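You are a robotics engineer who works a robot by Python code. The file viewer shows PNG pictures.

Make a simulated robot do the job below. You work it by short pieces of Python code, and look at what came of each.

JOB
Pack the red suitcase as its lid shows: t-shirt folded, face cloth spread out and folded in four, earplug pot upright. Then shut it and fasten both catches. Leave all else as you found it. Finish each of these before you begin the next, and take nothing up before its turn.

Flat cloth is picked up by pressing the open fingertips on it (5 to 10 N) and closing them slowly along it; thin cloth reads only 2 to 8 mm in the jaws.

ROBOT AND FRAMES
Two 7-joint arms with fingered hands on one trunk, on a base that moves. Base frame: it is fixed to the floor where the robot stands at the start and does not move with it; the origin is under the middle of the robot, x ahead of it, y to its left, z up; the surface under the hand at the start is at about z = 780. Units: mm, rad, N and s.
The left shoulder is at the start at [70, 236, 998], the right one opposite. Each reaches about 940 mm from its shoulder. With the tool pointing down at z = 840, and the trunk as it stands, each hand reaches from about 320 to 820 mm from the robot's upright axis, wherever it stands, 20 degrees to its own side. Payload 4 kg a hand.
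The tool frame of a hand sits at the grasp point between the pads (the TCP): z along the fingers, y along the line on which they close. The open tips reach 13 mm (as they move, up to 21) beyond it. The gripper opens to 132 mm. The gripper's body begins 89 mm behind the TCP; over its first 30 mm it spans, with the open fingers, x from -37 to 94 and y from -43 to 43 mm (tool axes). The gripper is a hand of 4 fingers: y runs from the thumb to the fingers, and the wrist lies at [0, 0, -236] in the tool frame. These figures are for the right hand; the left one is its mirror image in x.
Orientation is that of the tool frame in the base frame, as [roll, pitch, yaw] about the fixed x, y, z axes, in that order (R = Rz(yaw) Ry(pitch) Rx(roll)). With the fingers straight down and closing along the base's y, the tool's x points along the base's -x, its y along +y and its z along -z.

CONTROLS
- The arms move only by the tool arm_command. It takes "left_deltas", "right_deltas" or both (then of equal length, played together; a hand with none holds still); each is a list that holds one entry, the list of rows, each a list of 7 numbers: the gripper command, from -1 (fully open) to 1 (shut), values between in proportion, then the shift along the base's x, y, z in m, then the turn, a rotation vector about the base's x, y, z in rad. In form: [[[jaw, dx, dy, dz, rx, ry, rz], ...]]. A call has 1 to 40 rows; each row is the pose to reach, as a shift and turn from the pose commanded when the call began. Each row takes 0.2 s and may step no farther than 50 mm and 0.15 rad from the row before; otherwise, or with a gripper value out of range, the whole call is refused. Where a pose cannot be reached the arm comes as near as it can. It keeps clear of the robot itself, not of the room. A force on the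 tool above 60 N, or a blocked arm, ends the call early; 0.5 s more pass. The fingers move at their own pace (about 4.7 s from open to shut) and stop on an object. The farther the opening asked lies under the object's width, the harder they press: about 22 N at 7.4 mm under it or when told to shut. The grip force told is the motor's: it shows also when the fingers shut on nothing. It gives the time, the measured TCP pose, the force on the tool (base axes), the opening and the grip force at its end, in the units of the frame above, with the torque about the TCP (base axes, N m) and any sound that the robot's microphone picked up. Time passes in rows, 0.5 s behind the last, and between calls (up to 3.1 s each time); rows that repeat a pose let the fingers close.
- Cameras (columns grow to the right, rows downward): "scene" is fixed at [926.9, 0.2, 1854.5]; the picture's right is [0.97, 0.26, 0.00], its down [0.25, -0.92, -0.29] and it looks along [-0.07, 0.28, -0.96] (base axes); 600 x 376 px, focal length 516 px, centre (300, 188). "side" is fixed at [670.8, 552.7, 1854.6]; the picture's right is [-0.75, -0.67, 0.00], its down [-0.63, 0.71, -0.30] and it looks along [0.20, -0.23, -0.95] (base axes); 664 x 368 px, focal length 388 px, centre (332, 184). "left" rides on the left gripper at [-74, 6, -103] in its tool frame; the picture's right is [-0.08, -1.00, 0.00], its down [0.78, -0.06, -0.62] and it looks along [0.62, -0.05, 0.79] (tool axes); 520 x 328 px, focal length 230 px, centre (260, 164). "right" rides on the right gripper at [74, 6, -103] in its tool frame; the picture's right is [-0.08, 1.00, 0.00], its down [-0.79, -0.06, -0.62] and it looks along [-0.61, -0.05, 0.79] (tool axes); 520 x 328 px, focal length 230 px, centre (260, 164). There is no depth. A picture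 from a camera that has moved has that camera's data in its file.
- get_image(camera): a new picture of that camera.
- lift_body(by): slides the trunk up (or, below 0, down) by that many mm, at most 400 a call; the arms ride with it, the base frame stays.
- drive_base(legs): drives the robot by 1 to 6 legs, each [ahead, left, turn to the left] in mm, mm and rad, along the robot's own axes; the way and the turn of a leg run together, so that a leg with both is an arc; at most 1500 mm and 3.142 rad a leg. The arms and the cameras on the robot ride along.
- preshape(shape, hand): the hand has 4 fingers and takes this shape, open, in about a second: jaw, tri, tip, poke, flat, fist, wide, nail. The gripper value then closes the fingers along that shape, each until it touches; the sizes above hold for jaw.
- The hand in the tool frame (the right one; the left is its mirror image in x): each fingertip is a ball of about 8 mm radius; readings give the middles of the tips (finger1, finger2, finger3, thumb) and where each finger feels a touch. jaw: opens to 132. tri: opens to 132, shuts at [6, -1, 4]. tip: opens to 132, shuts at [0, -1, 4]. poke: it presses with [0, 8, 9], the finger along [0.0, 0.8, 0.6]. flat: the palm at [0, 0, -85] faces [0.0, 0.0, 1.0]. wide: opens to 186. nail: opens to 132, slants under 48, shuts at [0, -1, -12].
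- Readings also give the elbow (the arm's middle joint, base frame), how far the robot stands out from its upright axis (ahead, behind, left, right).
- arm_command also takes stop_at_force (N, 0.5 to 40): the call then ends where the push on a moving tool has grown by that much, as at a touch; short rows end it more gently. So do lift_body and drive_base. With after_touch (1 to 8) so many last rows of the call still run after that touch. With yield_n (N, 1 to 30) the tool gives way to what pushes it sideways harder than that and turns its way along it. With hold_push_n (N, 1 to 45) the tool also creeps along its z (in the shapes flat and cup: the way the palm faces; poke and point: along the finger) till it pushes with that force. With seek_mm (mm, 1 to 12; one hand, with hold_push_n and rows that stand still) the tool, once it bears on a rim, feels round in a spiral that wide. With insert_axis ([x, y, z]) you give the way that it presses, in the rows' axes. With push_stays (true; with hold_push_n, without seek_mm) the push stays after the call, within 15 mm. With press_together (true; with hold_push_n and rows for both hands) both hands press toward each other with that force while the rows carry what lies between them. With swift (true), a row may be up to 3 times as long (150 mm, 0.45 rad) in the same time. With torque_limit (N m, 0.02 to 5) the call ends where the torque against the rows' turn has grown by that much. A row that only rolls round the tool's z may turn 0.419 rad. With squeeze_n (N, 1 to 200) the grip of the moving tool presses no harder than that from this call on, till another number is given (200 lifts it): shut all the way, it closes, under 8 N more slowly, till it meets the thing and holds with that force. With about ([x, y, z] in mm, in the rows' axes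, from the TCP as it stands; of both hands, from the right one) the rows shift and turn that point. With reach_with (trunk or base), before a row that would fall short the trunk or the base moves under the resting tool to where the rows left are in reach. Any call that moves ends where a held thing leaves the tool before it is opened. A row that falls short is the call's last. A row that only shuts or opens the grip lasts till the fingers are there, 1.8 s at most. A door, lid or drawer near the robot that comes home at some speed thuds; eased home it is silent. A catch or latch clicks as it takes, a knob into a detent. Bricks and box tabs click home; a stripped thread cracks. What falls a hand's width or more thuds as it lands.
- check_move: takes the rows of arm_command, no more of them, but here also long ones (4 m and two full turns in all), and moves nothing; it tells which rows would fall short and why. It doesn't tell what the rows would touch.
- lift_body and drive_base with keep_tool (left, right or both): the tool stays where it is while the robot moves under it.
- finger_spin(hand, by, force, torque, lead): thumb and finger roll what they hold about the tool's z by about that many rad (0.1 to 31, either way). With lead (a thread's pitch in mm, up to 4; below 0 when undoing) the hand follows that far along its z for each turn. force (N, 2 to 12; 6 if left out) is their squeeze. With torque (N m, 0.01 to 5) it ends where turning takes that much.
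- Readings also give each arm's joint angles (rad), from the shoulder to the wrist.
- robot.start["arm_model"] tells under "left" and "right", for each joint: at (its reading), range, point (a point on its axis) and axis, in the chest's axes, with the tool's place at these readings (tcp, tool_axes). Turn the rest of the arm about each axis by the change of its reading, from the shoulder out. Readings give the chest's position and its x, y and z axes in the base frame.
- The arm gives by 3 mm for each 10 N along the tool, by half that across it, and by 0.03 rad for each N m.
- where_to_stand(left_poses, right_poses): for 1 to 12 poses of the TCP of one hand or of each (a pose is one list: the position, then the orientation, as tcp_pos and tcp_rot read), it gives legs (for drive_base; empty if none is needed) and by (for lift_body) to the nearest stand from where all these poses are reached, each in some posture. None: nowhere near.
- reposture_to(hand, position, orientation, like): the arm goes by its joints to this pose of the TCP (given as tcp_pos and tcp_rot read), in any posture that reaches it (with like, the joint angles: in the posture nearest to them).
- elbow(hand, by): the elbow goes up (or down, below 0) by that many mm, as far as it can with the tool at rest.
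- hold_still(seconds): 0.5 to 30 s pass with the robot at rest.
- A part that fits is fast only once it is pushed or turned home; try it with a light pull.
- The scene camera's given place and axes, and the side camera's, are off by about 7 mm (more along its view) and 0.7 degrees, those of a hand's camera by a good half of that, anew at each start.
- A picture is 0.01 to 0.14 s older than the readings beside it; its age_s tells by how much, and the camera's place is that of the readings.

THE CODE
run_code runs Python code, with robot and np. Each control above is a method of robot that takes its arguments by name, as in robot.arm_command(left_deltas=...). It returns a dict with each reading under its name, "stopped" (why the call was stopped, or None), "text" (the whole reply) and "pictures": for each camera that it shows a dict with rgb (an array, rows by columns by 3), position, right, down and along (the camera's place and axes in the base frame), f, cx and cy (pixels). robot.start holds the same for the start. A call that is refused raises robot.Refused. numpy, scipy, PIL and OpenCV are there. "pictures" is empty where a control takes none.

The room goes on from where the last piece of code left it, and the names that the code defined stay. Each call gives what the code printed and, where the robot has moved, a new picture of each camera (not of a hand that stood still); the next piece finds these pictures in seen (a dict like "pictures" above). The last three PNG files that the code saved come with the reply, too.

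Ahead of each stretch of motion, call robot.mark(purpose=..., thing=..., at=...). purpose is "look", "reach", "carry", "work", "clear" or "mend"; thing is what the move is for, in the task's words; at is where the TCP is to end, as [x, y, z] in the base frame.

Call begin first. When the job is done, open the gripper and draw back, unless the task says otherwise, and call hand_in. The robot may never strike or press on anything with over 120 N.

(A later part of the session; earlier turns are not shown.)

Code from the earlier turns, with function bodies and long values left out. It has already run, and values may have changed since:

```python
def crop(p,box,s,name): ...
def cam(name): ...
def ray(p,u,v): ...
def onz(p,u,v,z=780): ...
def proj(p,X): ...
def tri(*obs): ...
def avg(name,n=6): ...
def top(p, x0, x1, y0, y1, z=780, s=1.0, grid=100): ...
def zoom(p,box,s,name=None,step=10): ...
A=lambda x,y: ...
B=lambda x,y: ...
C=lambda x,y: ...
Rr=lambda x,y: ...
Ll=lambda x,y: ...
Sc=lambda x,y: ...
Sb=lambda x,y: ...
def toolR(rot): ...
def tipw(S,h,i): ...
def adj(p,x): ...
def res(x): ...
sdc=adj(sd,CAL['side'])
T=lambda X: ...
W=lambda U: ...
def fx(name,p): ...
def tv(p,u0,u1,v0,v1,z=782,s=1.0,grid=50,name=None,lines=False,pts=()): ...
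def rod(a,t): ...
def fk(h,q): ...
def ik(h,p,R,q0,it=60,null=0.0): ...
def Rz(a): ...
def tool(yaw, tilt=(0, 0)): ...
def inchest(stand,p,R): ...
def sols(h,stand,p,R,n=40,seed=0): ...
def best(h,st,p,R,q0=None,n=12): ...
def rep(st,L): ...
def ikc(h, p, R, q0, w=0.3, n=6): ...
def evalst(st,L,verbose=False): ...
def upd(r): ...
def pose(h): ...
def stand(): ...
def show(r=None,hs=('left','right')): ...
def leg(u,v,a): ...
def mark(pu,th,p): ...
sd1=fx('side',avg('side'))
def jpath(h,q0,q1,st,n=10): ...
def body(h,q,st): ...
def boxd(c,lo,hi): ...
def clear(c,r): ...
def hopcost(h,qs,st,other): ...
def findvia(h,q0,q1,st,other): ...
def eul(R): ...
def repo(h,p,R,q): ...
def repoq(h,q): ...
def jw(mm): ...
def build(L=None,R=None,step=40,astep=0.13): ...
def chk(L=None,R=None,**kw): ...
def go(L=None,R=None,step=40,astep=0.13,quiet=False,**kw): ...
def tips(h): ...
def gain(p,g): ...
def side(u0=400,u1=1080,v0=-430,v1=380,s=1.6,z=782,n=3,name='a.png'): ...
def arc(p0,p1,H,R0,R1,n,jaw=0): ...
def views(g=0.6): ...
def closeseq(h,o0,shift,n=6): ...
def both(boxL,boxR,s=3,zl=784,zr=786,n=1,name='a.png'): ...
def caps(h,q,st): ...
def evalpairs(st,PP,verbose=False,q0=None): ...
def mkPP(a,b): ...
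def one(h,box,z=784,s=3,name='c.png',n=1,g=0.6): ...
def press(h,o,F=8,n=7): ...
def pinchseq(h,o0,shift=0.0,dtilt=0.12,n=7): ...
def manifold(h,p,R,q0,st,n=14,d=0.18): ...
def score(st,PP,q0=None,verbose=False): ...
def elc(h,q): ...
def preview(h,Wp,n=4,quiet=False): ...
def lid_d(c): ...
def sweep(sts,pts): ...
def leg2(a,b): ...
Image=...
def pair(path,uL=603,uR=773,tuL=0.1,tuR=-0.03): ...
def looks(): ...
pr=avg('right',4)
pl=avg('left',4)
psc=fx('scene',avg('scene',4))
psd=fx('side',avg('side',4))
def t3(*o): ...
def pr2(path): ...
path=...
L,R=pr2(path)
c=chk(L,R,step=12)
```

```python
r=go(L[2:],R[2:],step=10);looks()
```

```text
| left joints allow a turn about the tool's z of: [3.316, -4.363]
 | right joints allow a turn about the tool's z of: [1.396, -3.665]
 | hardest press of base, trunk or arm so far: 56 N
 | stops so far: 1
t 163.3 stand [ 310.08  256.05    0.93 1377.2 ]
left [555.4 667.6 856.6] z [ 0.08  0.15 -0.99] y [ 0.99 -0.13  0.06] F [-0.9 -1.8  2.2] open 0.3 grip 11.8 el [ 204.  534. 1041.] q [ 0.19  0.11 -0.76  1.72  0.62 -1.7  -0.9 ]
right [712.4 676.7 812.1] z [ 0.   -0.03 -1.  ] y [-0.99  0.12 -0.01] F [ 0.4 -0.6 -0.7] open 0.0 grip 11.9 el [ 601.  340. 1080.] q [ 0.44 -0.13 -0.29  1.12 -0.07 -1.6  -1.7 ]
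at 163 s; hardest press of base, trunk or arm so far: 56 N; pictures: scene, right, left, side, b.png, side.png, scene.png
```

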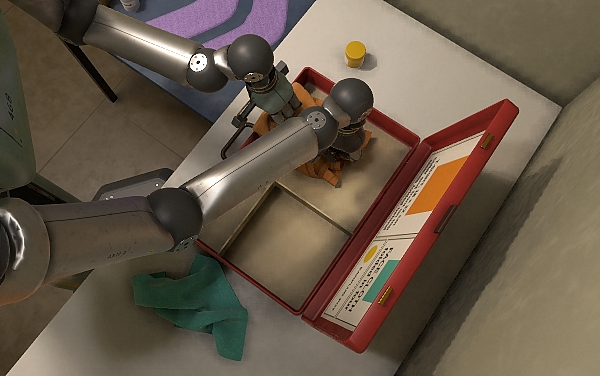

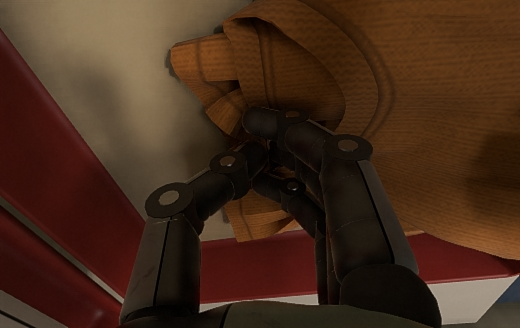

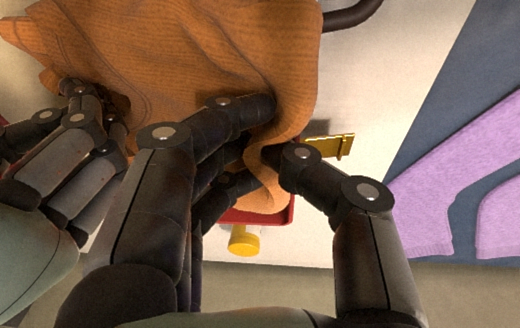

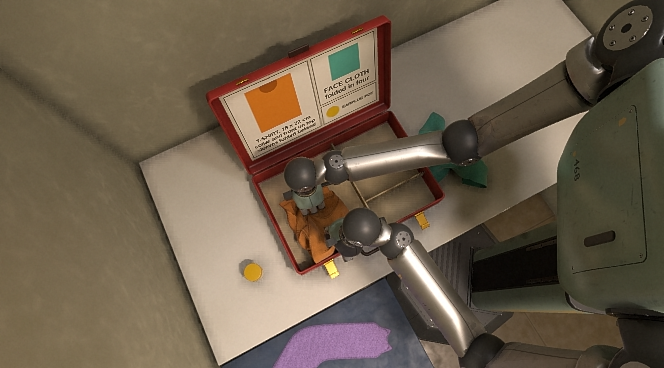

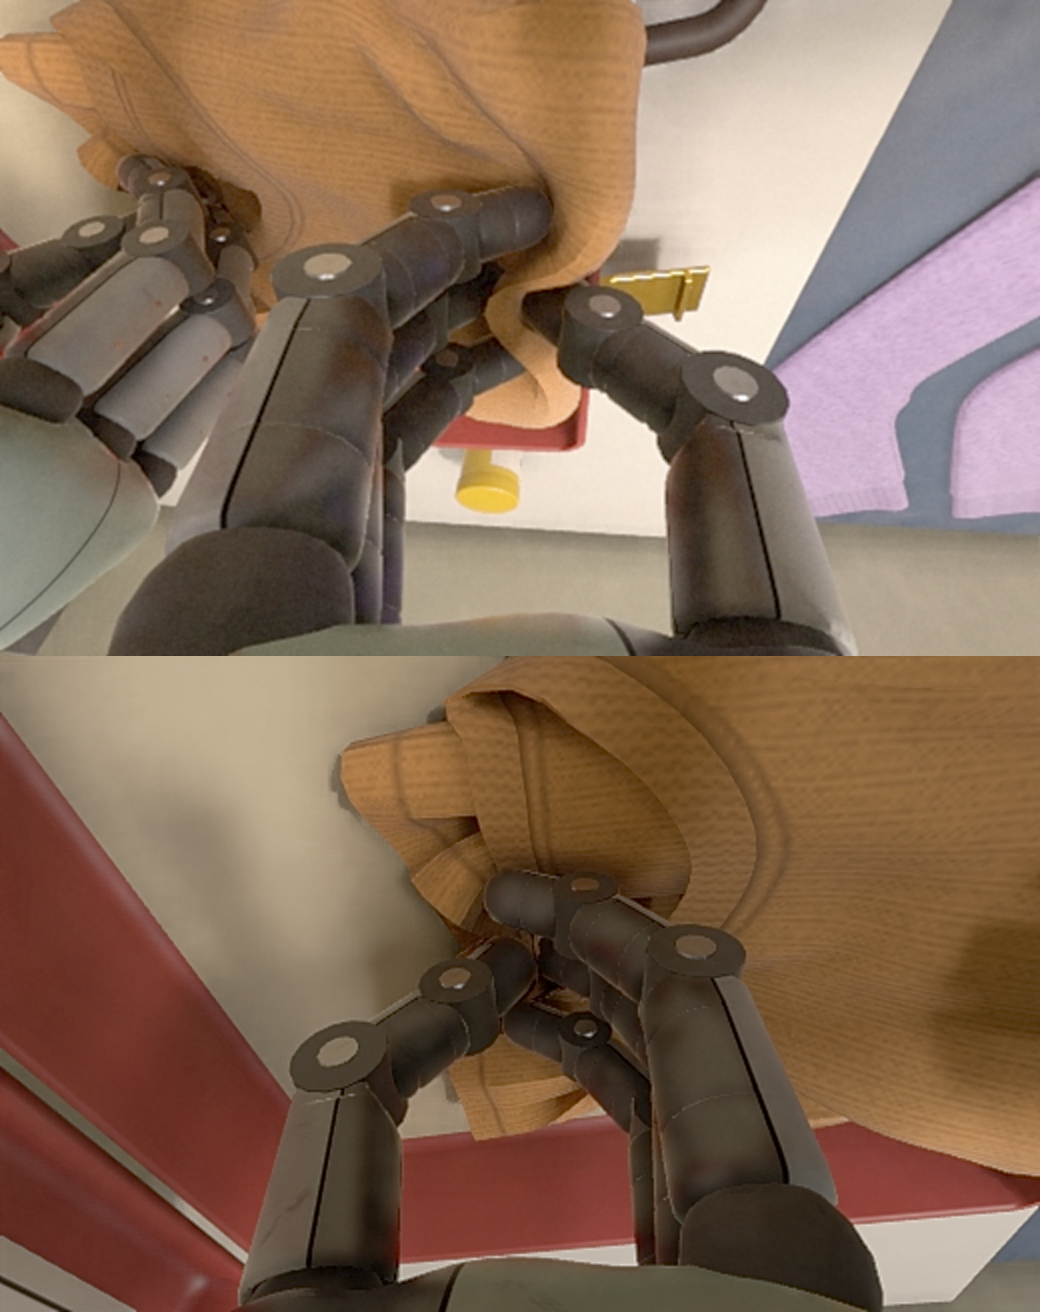

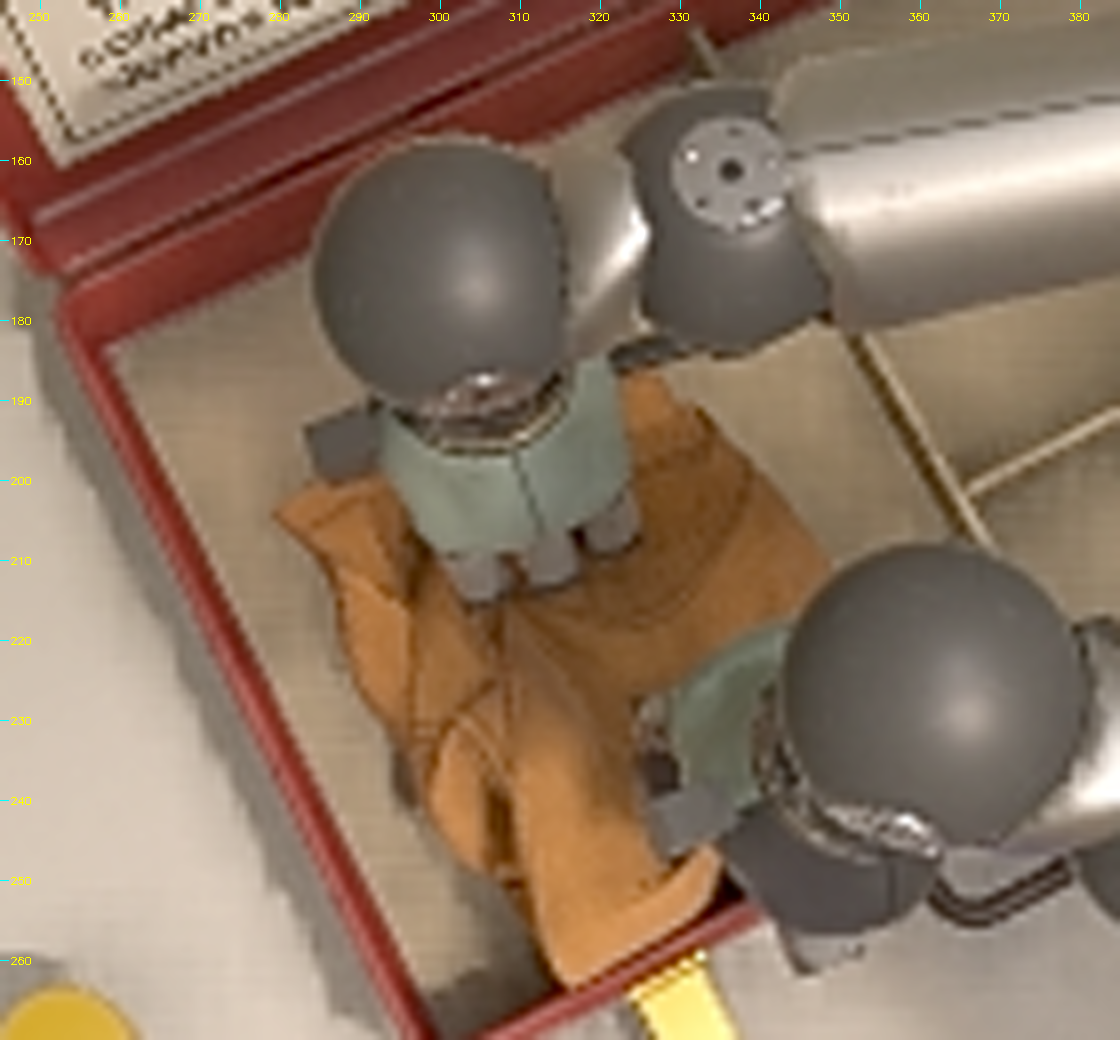

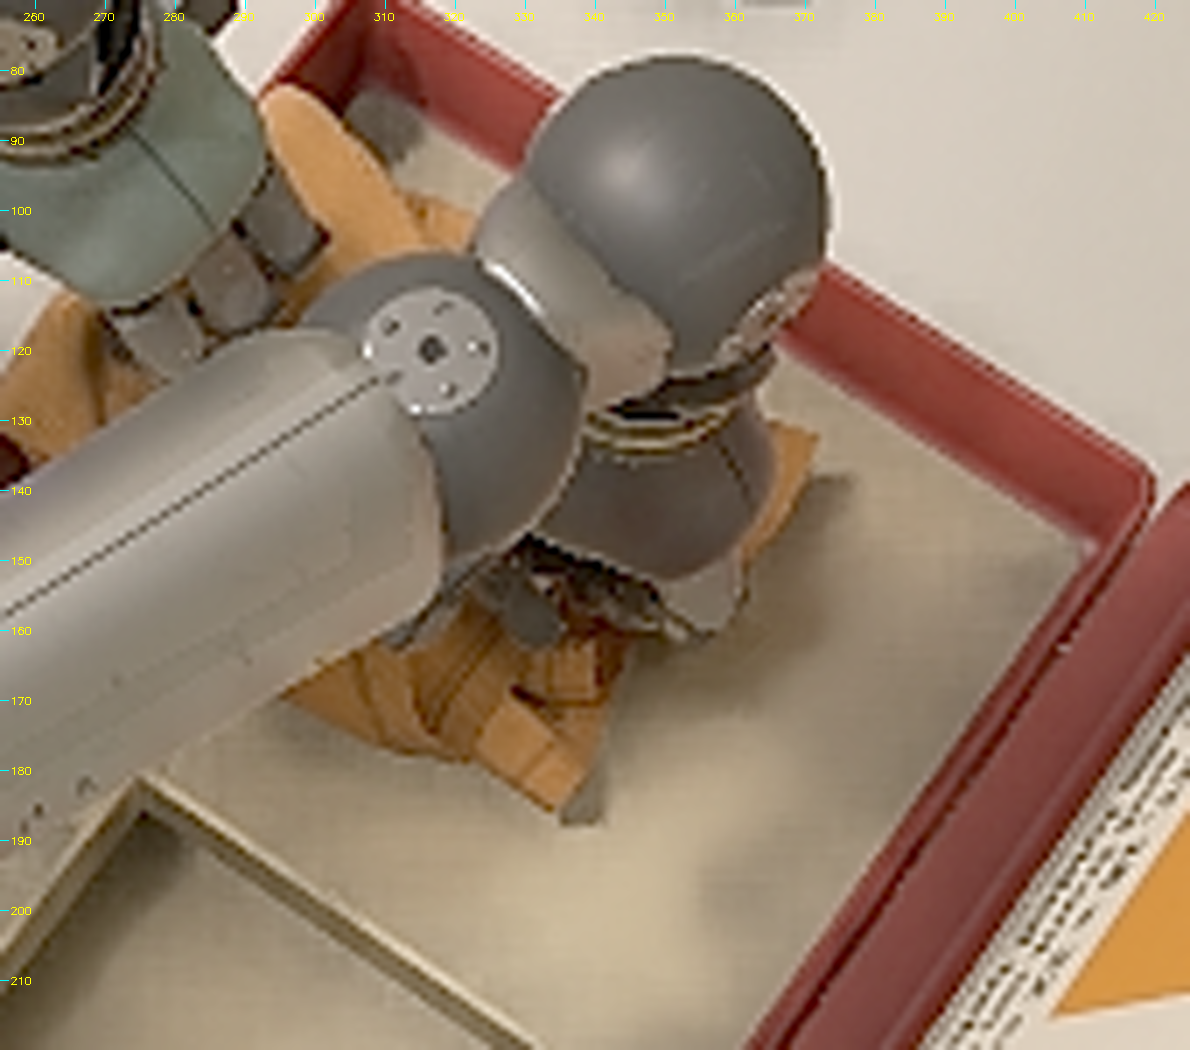

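```python
path=[((748,675,809,(-0.02,0.02)),(586,664,853,(0.02,-0.15))),
      ((768,674,807,(-0.03,0.0)),(602,662,836,(0.1,-0.14))),
      ((776,674,806,(-0.04,0.0)),(602,662,807,(0.1,-0.12)))]
L,R=pr2(path)
print(preview('left',L),preview('right',R))
c=chk(L,R,step=12)
if 'every row' in c['text']:
    mark('carry','t-shirt',(688,667,806))
    r=go(L,R,step=12);looks()
```

```text
left [586. 664. 853.] True [ 0.32  0.03 -0.83  1.52  0.6  -1.75 -0.84] el [ 253.  546. 1055.] chest [ 198.  220. -322.]
left [602. 662. 836.] True [ 0.38 -0.05 -0.84  1.34  0.58 -1.75 -0.82] el [ 286.  545. 1066.] chest [ 216.  193. -312.]
left [602. 662. 807.] True [ 0.35 -0.09 -0.77  1.25  0.56 -1.66 -0.85] el [ 291.  531. 1064.] chest [ 208.  180. -313.]
right [748. 675. 809.] True [ 0.49 -0.1  -0.25  1.04 -0.09 -1.55 -1.73] el [ 618.  345. 1087.] chest [ 256. -193. -290.]
right [768. 674. 807.] True [ 0.5  -0.08 -0.23  1.03 -0.1  -1.52 -1.75] el [ 626.  344. 1089.] chest [ 260. -200. -288.]
right [776. 674. 806.] True [ 0.51 -0.08 -0.23  1.01 -0.1  -1.51 -1.76] el [ 630.  345. 1091.] chest [ 263. -203. -286.]
215 249
rows 8
every row is in reach
left fingertips at the last pose, as now bent (base frame): [[788.0, 386.0, 800.0], [807.0, 402.0, 799.0], [810.0, 426.0, 806.0], [790.0, 410.0, 805.0]]
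right fingertips at the last pose, as now bent (base frame): [[954.0, 337.0, 803.0], [953.0, 364.0, 798.0], [974.0, 379.0, 804.0], [968.0, 356.0, 804.0]]
 | left joints allow a turn about the tool's z of: [3.84, -0.698]
 | right joints allow a turn about the tool's z of: [0.873, -3.665]
 | hardest press of base, trunk or arm so far: 56 N
 | stops so far: 1
t 165.5 stand [ 309.95  256.1     0.93 1377.1 ]
left [601.7 661.1 808.6] z [-0.1   0.12 -0.99] y [ 0.99 -0.11 -0.11] F [-0.6 -0.9  6.9] open 0.0 grip 12.5 el [ 288.  533. 1062.] q [ 0.35 -0.08 -0.79  1.28  0.55 -1.68 -0.82]
right [775.  674.2 808. ] z [ 0.03 -0.   -1.  ] y [-0.99  0.12 -0.03] F [-3.3 -0.8  4.1] open 0.0 grip 12.1 el [ 628.  343. 1089.] q [ 0.5  -0.08 -0.22  1.03 -0.12 -1.52 -1.75]
at 166 s; hardest press of base, trunk or arm so far: 56 N; pictures: scene, right, left, side, b.png, side.png, scene.png
```

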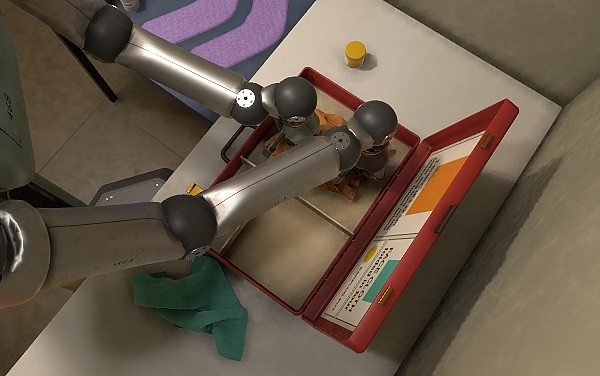

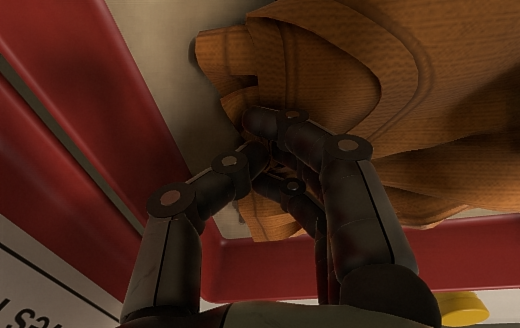

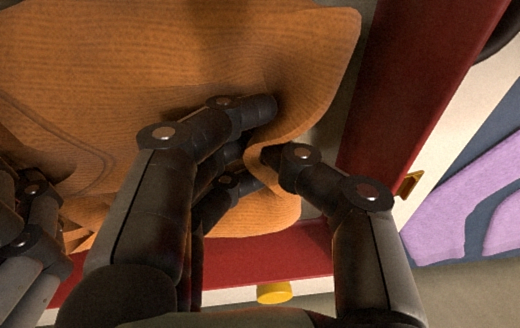

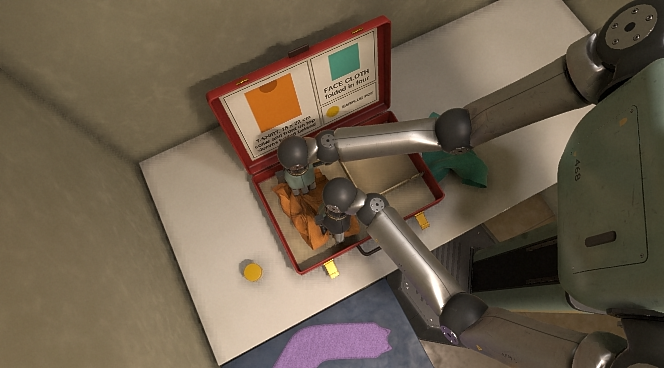

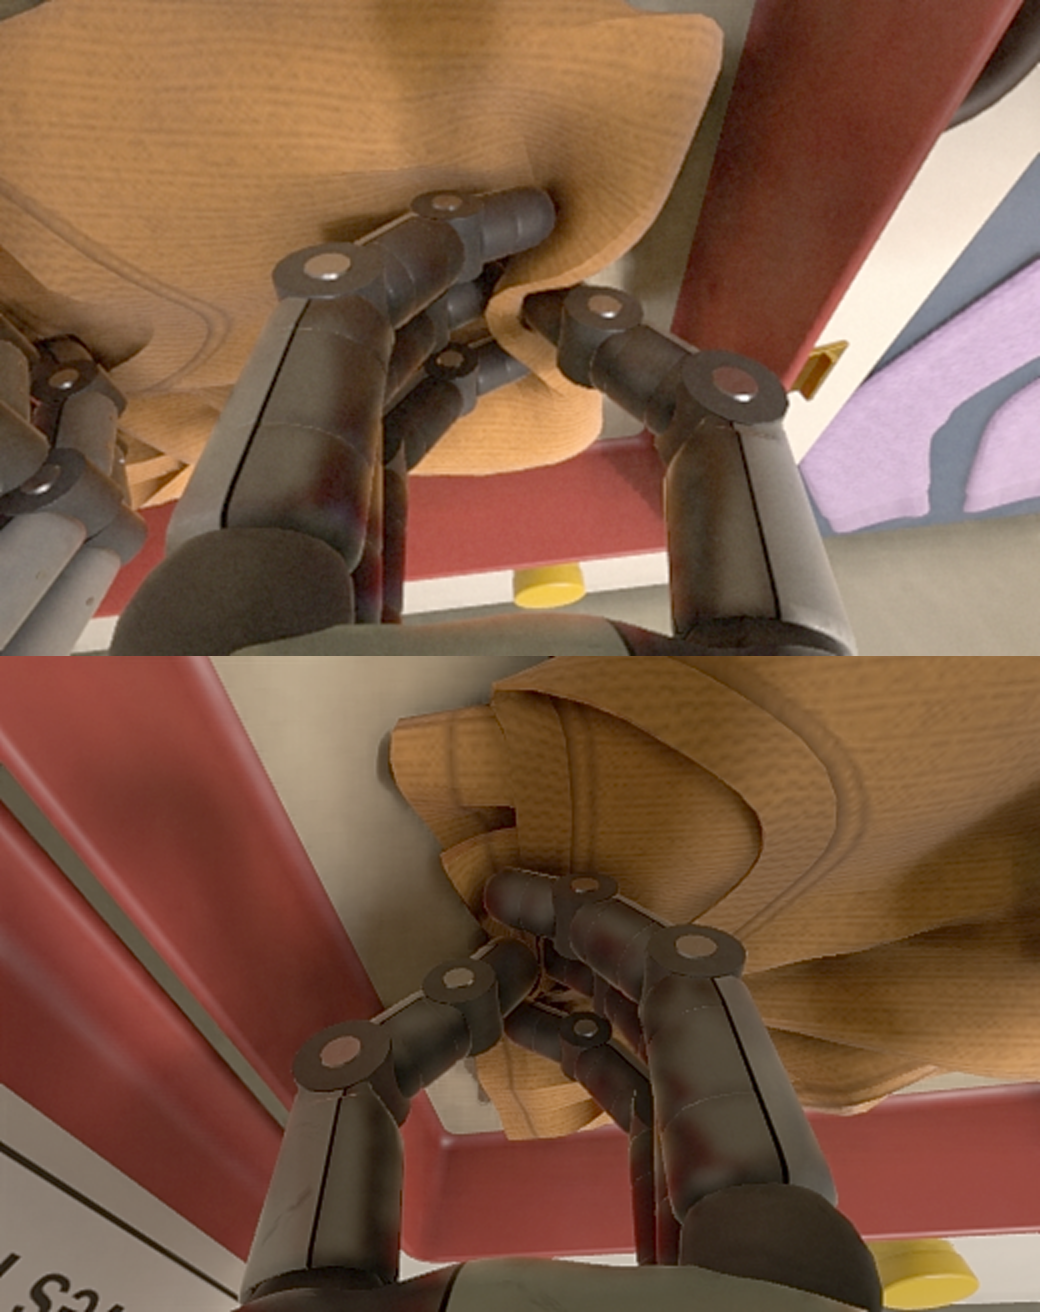

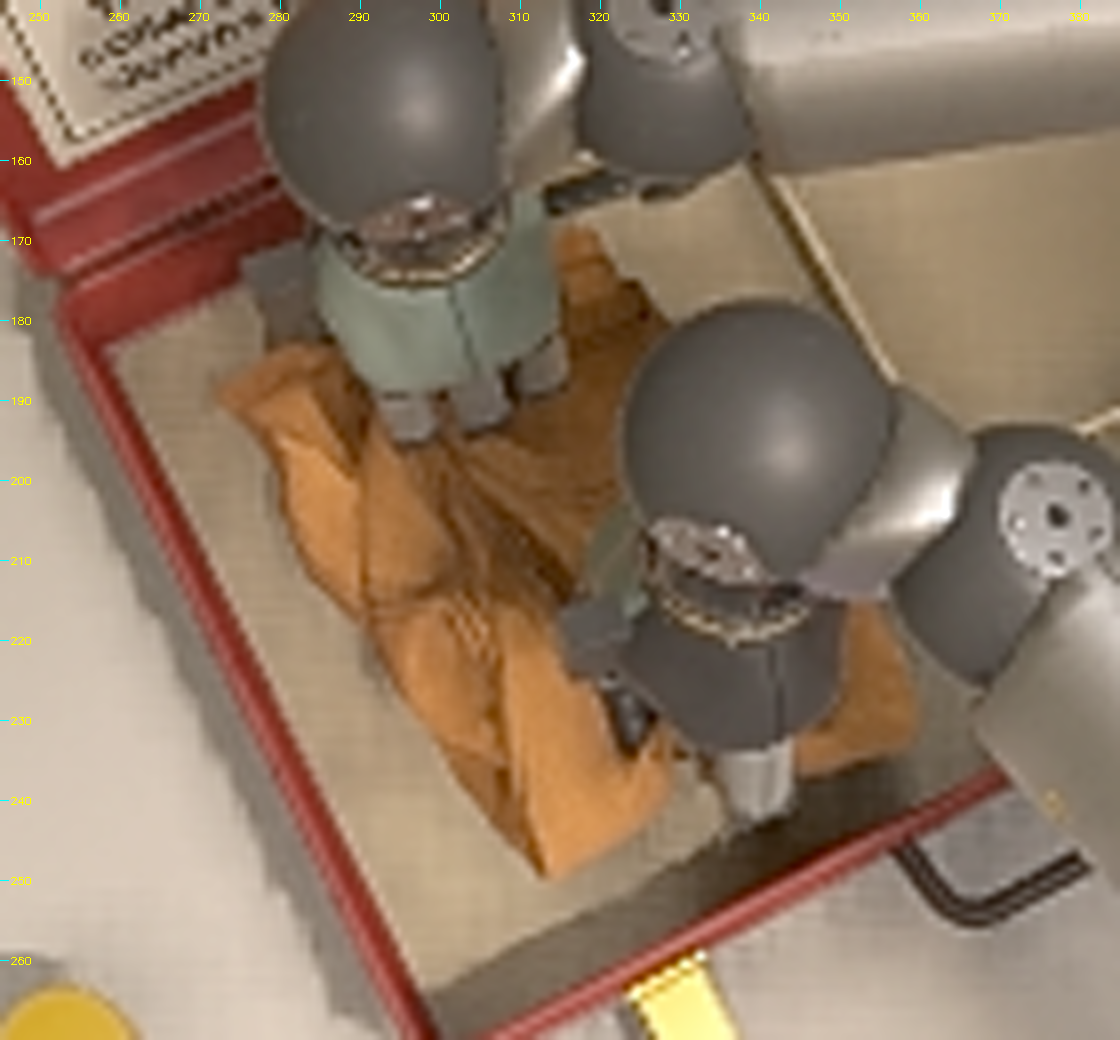

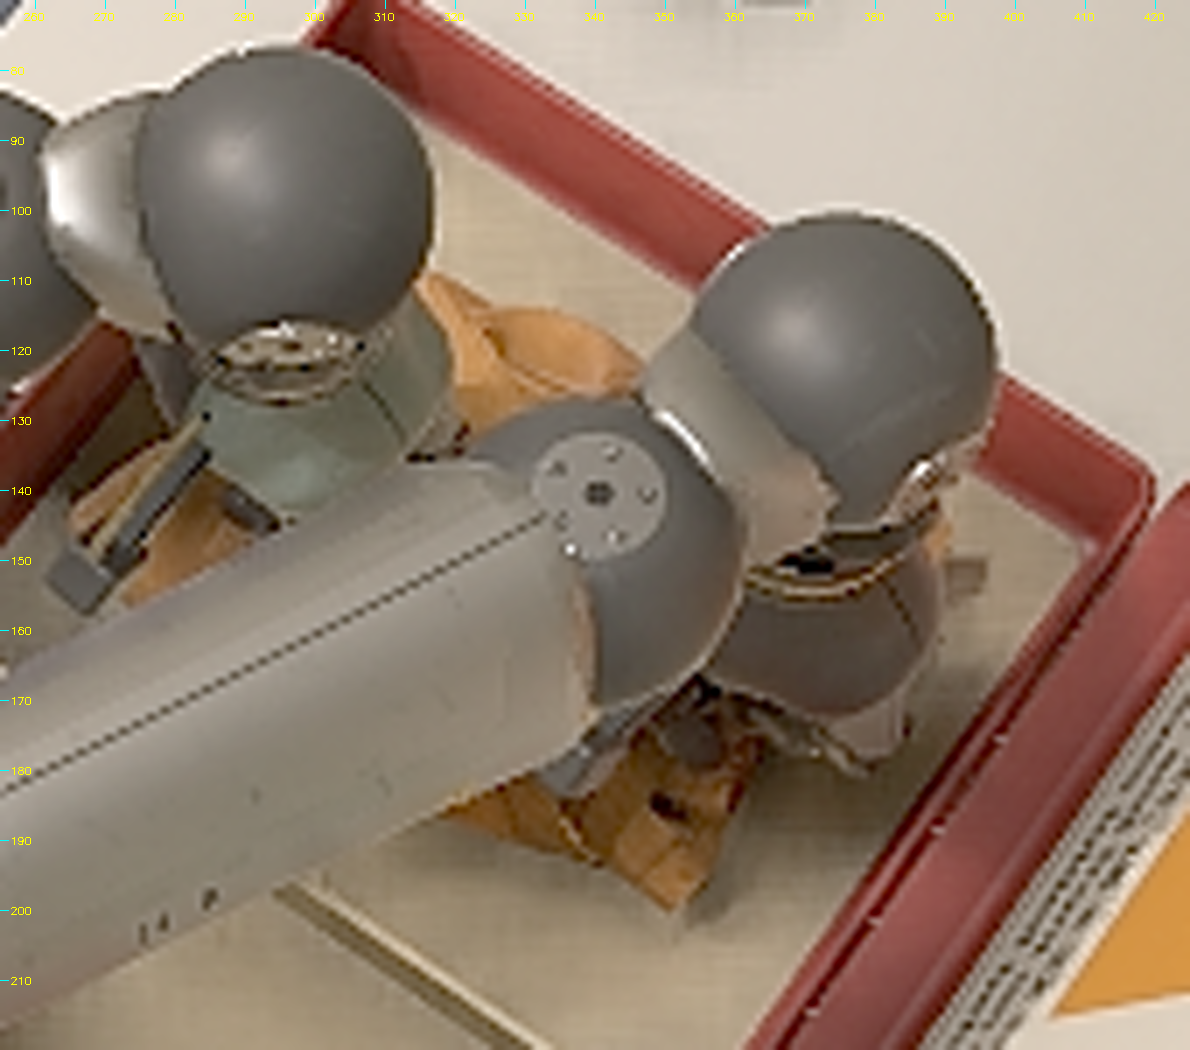

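```python
mark('clear','t-shirt',(720,560,930))
L=[((604,662,812),None,14,2),((607,662,818),None,28,3),((606,665,850),tool(-0.12,(0.03,-0.13)),30),((585,770,925),tool(-0.12,(-0.1,-0.15)),34)]
R=[((774,674,812),None,14,2),((771,674,818),None,28,3),((768,672,850),tool(np.pi-0.12,(-0.05,-0.03)),30),((735,560,935),tool(np.pi-0.12,(-0.12,-0.2)),34)]
print(preview('left',L),preview('right',R))
c=chk(L,R,step=30)
if 'every row' in c['text']:
    r=go(L,R,step=30);looks()
```

```text
left [604. 662. 812.] True [ 0.36 -0.09 -0.78  1.26  0.54 -1.68 -0.83] el [ 292.  533. 1065.] chest [ 211.  180. -312.]
left [607. 662. 818.] True [ 0.37 -0.09 -0.78  1.26  0.54 -1.69 -0.82] el [ 294.  535. 1066.] chest [ 213.  180. -311.]
left [606. 665. 850.] True [ 0.35 -0.04 -0.79  1.42  0.56 -1.74 -0.84] el [ 276.  541. 1061.] chest [ 207.  198. -316.]
left [585. 770. 925.] True [ 0.38  0.01 -0.51  1.58  0.5  -1.78 -1.04] el [ 265.  567. 1066.] chest [ 222.  223. -311.]
right [774. 674. 812.] True [ 0.51 -0.08 -0.22  1.03 -0.12 -1.53 -1.75] el [ 629.  345. 1090.] chest [ 262. -202. -287.]
right [771. 674. 818.] True [ 0.5  -0.08 -0.22  1.06 -0.12 -1.55 -1.75] el [ 627.  343. 1089.] chest [ 260. -202. -288.]
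right [768. 672. 850.] True [ 0.45 -0.08 -0.22  1.21 -0.12 -1.63 -1.74] el [ 621.  332. 1080.] chest [ 247. -203. -297.]
right [735. 560. 935.] True [ 0.04 -0.04 -0.14  1.98 -0.17 -1.81 -1.8 ] el [ 555.  216. 1032.] chest [ 115. -220. -345.]
216 220
rows 12
every row is in reach
left fingertips at the last pose, as now bent (base frame): [[811.0, 494.0, 916.0], [831.0, 510.0, 918.0], [832.0, 534.0, 924.0], [813.0, 518.0, 921.0]]
right fingertips at the last pose, as now bent (base frame): [[877.0, 245.0, 925.0], [876.0, 272.0, 924.0], [896.0, 286.0, 935.0], [890.0, 264.0, 931.0]]
 | left joints allow a turn about the tool's z of: [2.793, -4.538]
 | right joints allow a turn about the tool's z of: [5.585, -1.396]
 | hardest press of base, trunk or arm so far: 56 N
 | stops so far: 1
t 169.0 stand [ 309.99  256.01    0.93 1377.3 ]
left [583.9 770.  923.1] z [ 0.09  0.15 -0.98] y [ 0.99 -0.13  0.08] F [-2.2 -2.2  2.1] open 34.7 grip 0.1 el [ 262.  574. 1065.] q [ 0.38  0.03 -0.55  1.59  0.58 -1.79 -1.09]
right [736.6 559.3 932.6] z [ 0.12  0.2  -0.97] y [-0.99  0.13 -0.1 ] F [ 0.6 -1.1 -1.2] open 33.2 grip 0.1 el [ 560.  210. 1032.] q [ 0.04 -0.01 -0.17  1.99 -0.1  -1.8  -1.83]
at 169 s; hardest press of base, trunk or arm so far: 56 N; pictures: scene, right, left, side, b.png, side.png, scene.png
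```

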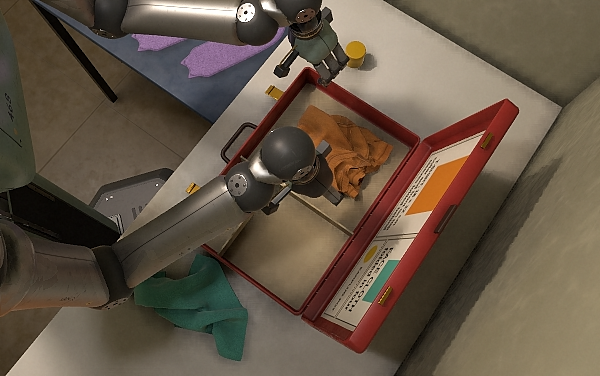

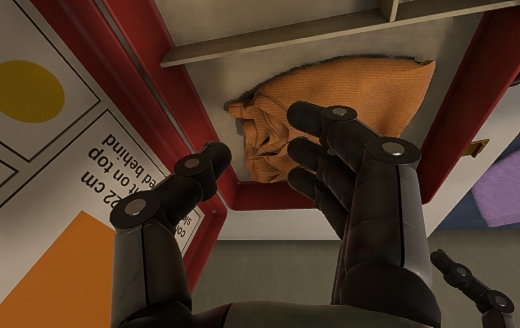

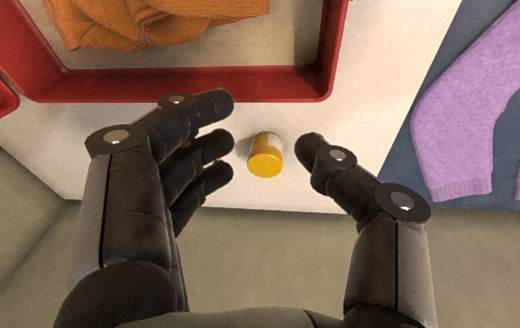

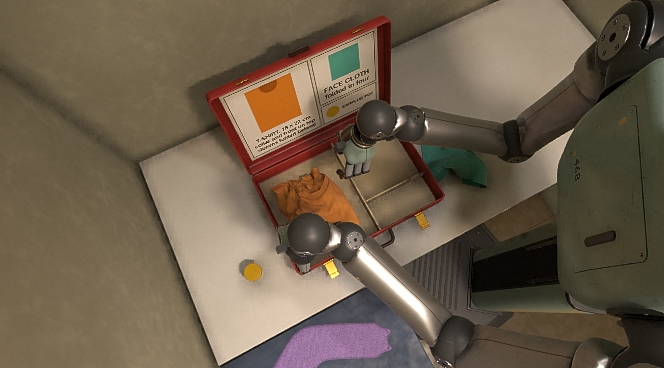

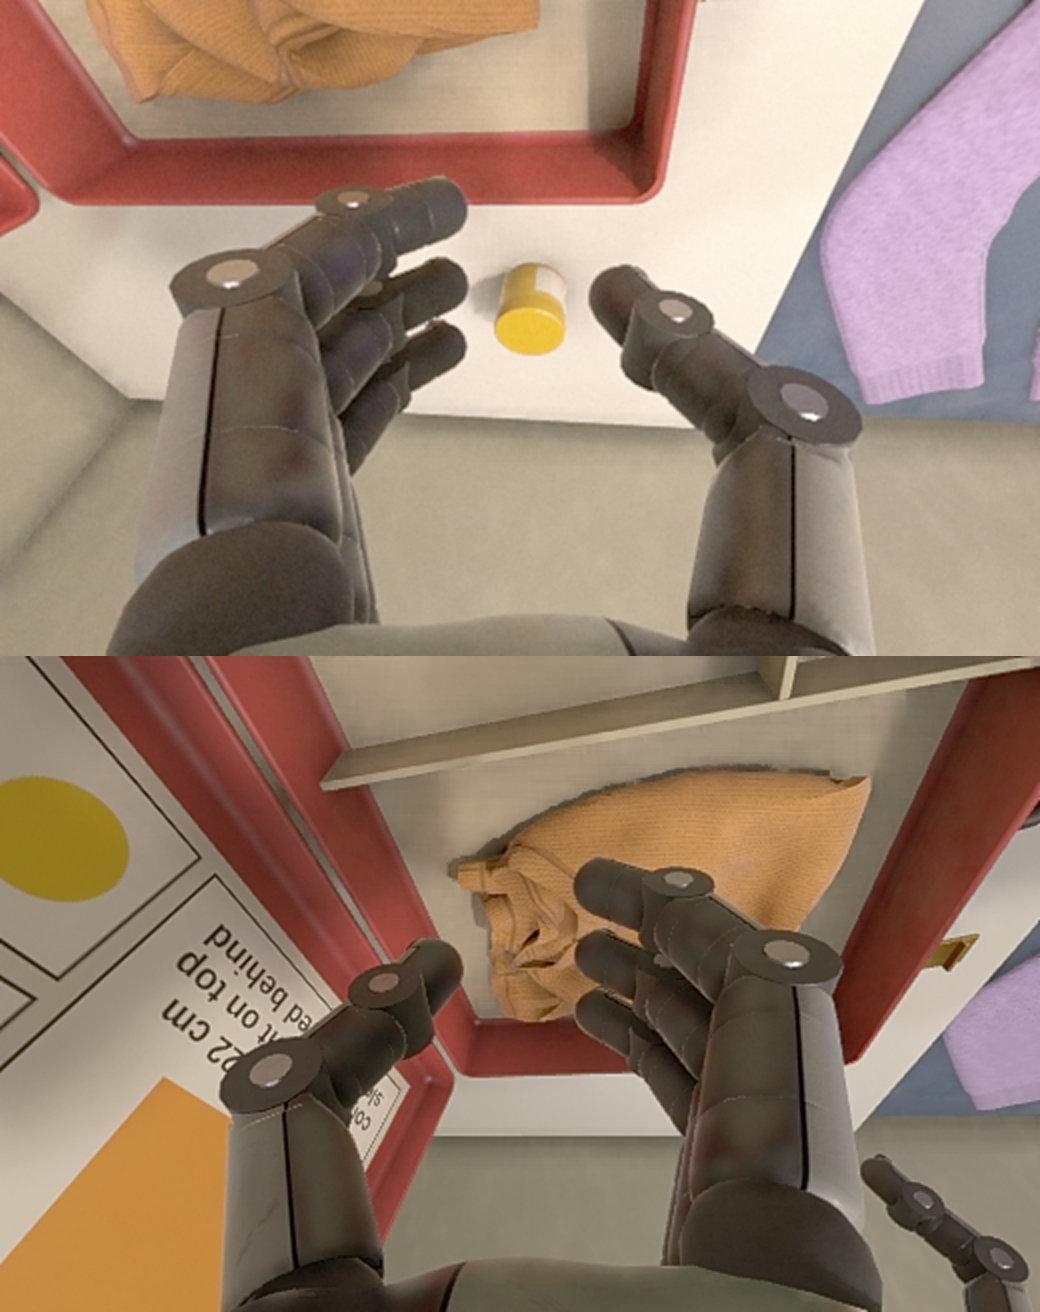

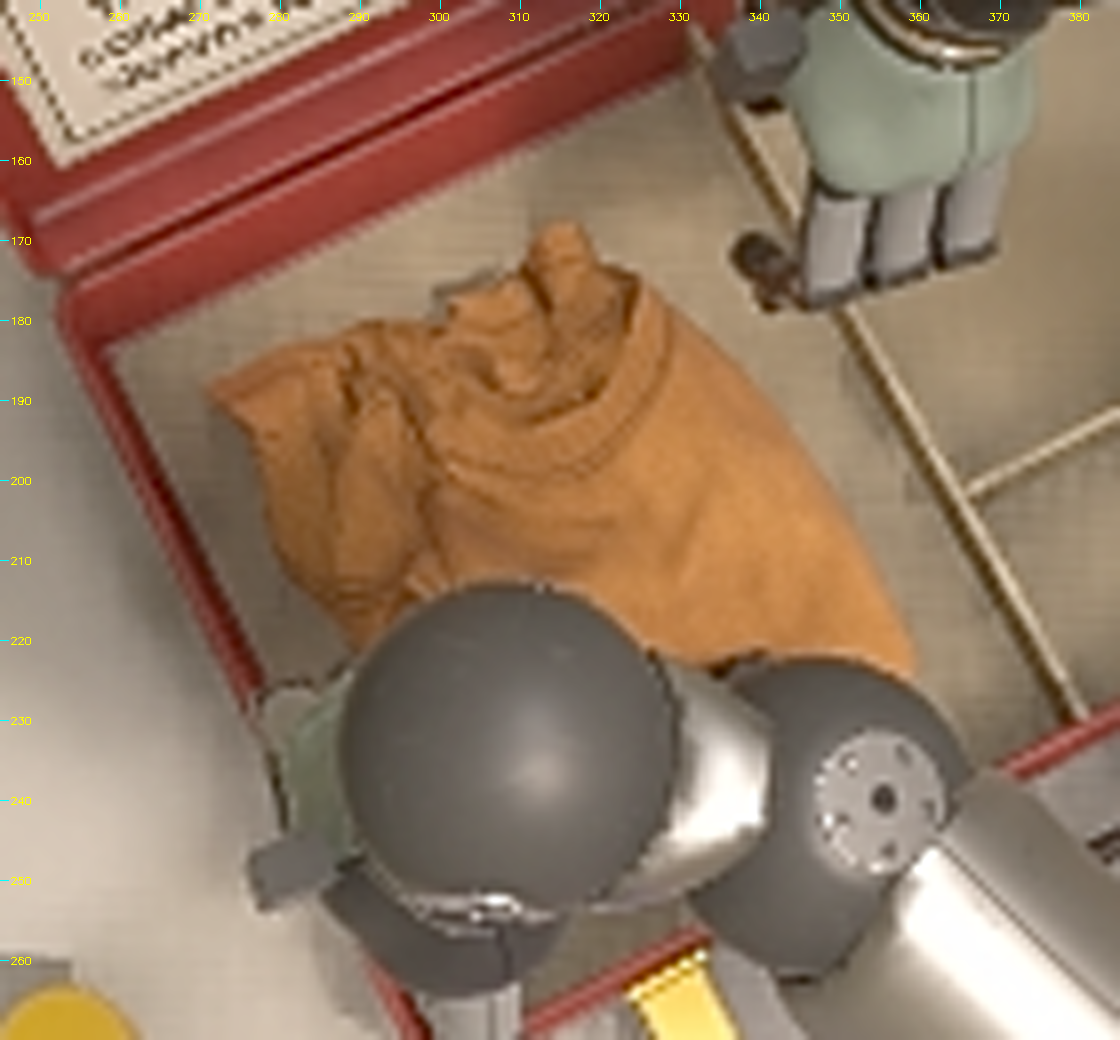

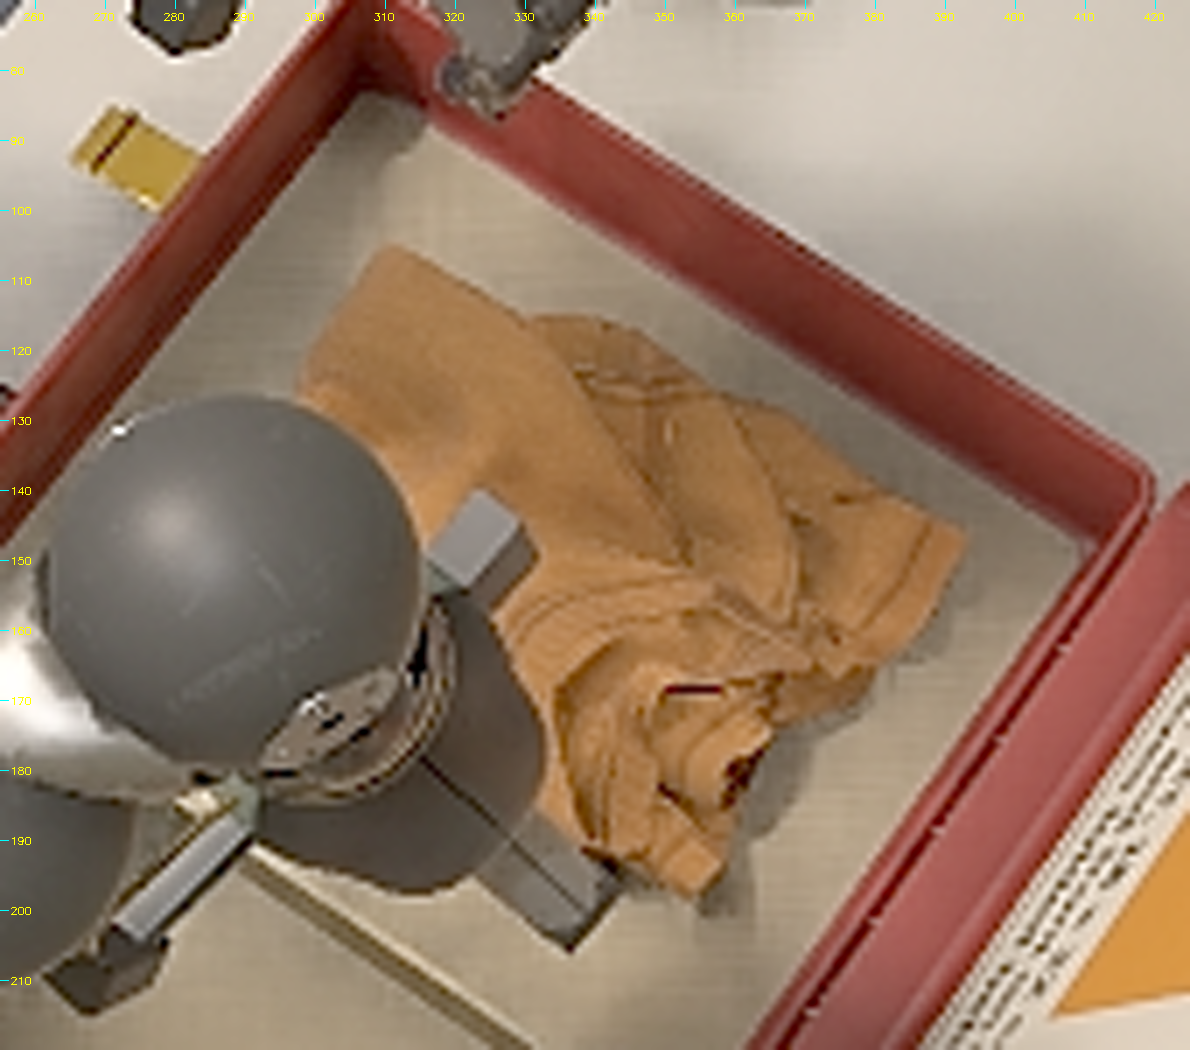

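```python
psc=fx('scene',avg('scene',8));psd=fx('side',avg('side',8));pr=avg('right',6);pl=avg('left',6)
ims=[tv(gain(x,0.75),540,840,540,800,z=803,s=2.6,grid=25) for x in (psc,psd)]
Image.fromarray(np.hstack(ims)).save('a.png')
zoom(gain(pr,0.6),(210,40,450,200),5,'b.png',20);zoom(gain(pl,0.9),(30,0,290,80),5,'c.png',20)
```

```text
at 169 s; hardest press of base, trunk or arm so far: 56 N; pictures: a.png, b.png, c.png
```

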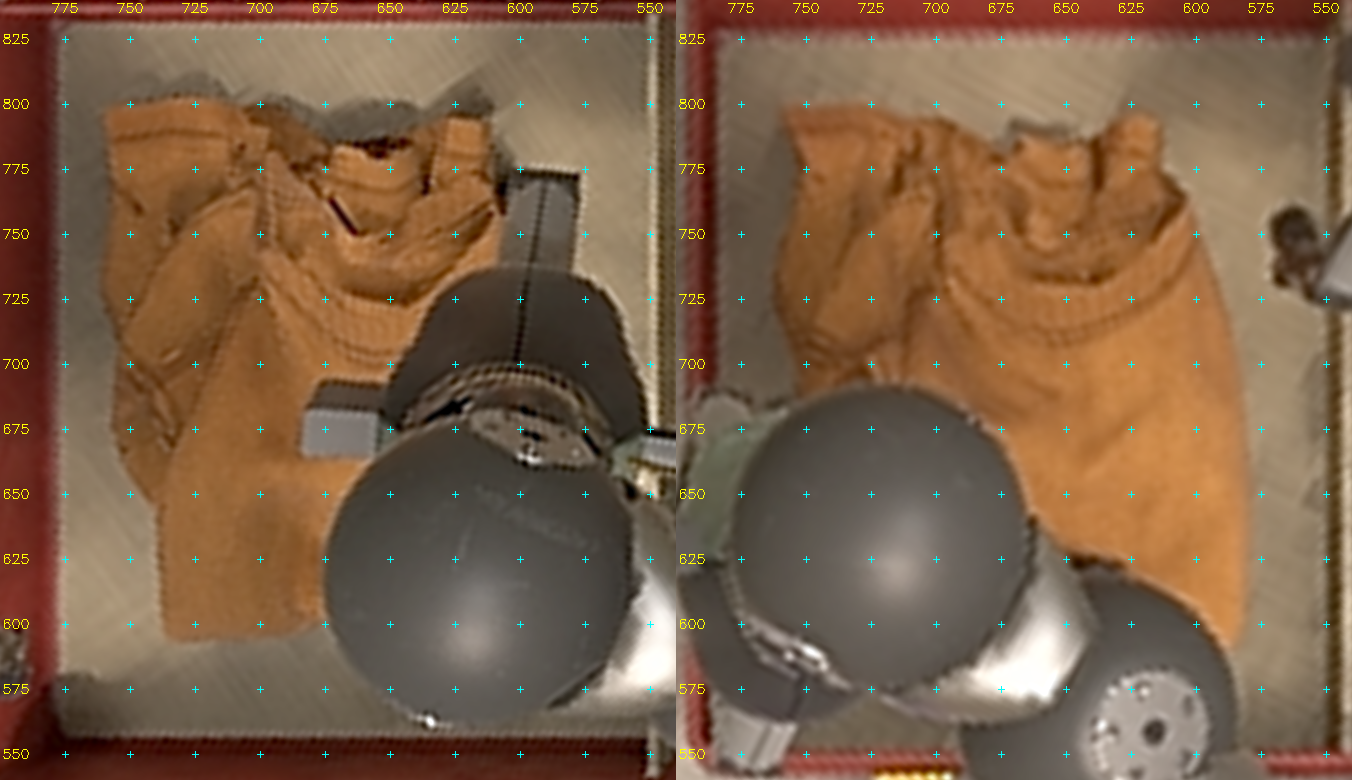

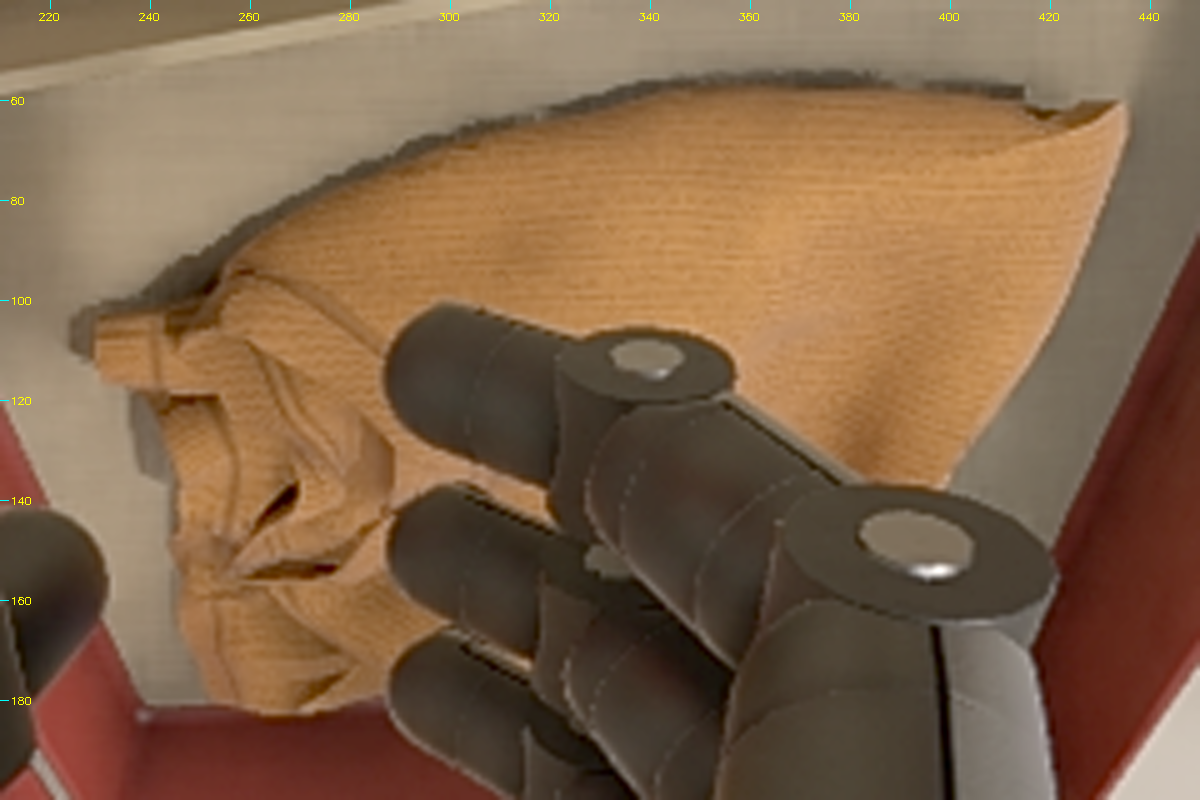

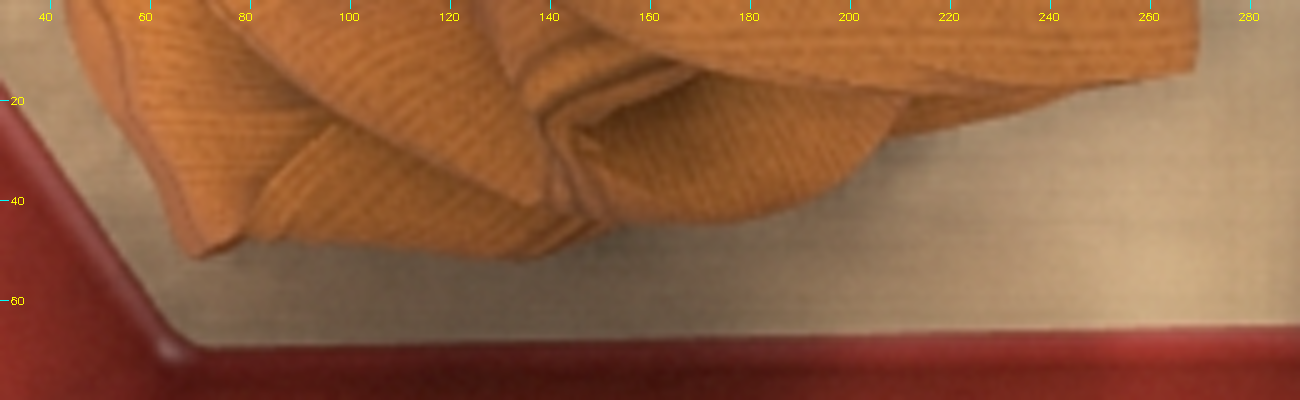

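```python
ims=[tv(gain(x,0.8),420,1070,-420,380,z=784,s=1.7,grid=50) for x in (sdc,)]
Image.fromarray(np.hstack(ims)).save('a.png')
try:
    tv(gain(sd1,0.8),420,1070,-420,380,z=784,s=1.7,grid=50,name='b.png')
except Exception as e: print(e)
import os,glob;print(glob.glob('*'))
```

```text
['now.json', 'a.png', 'c.png', 'scene.png', 'printed.txt', 'pics', 'side.png', 'b.png']
at 169 s; hardest press of base, trunk or arm so far: 56 N; pictures: a.png, b.png
```

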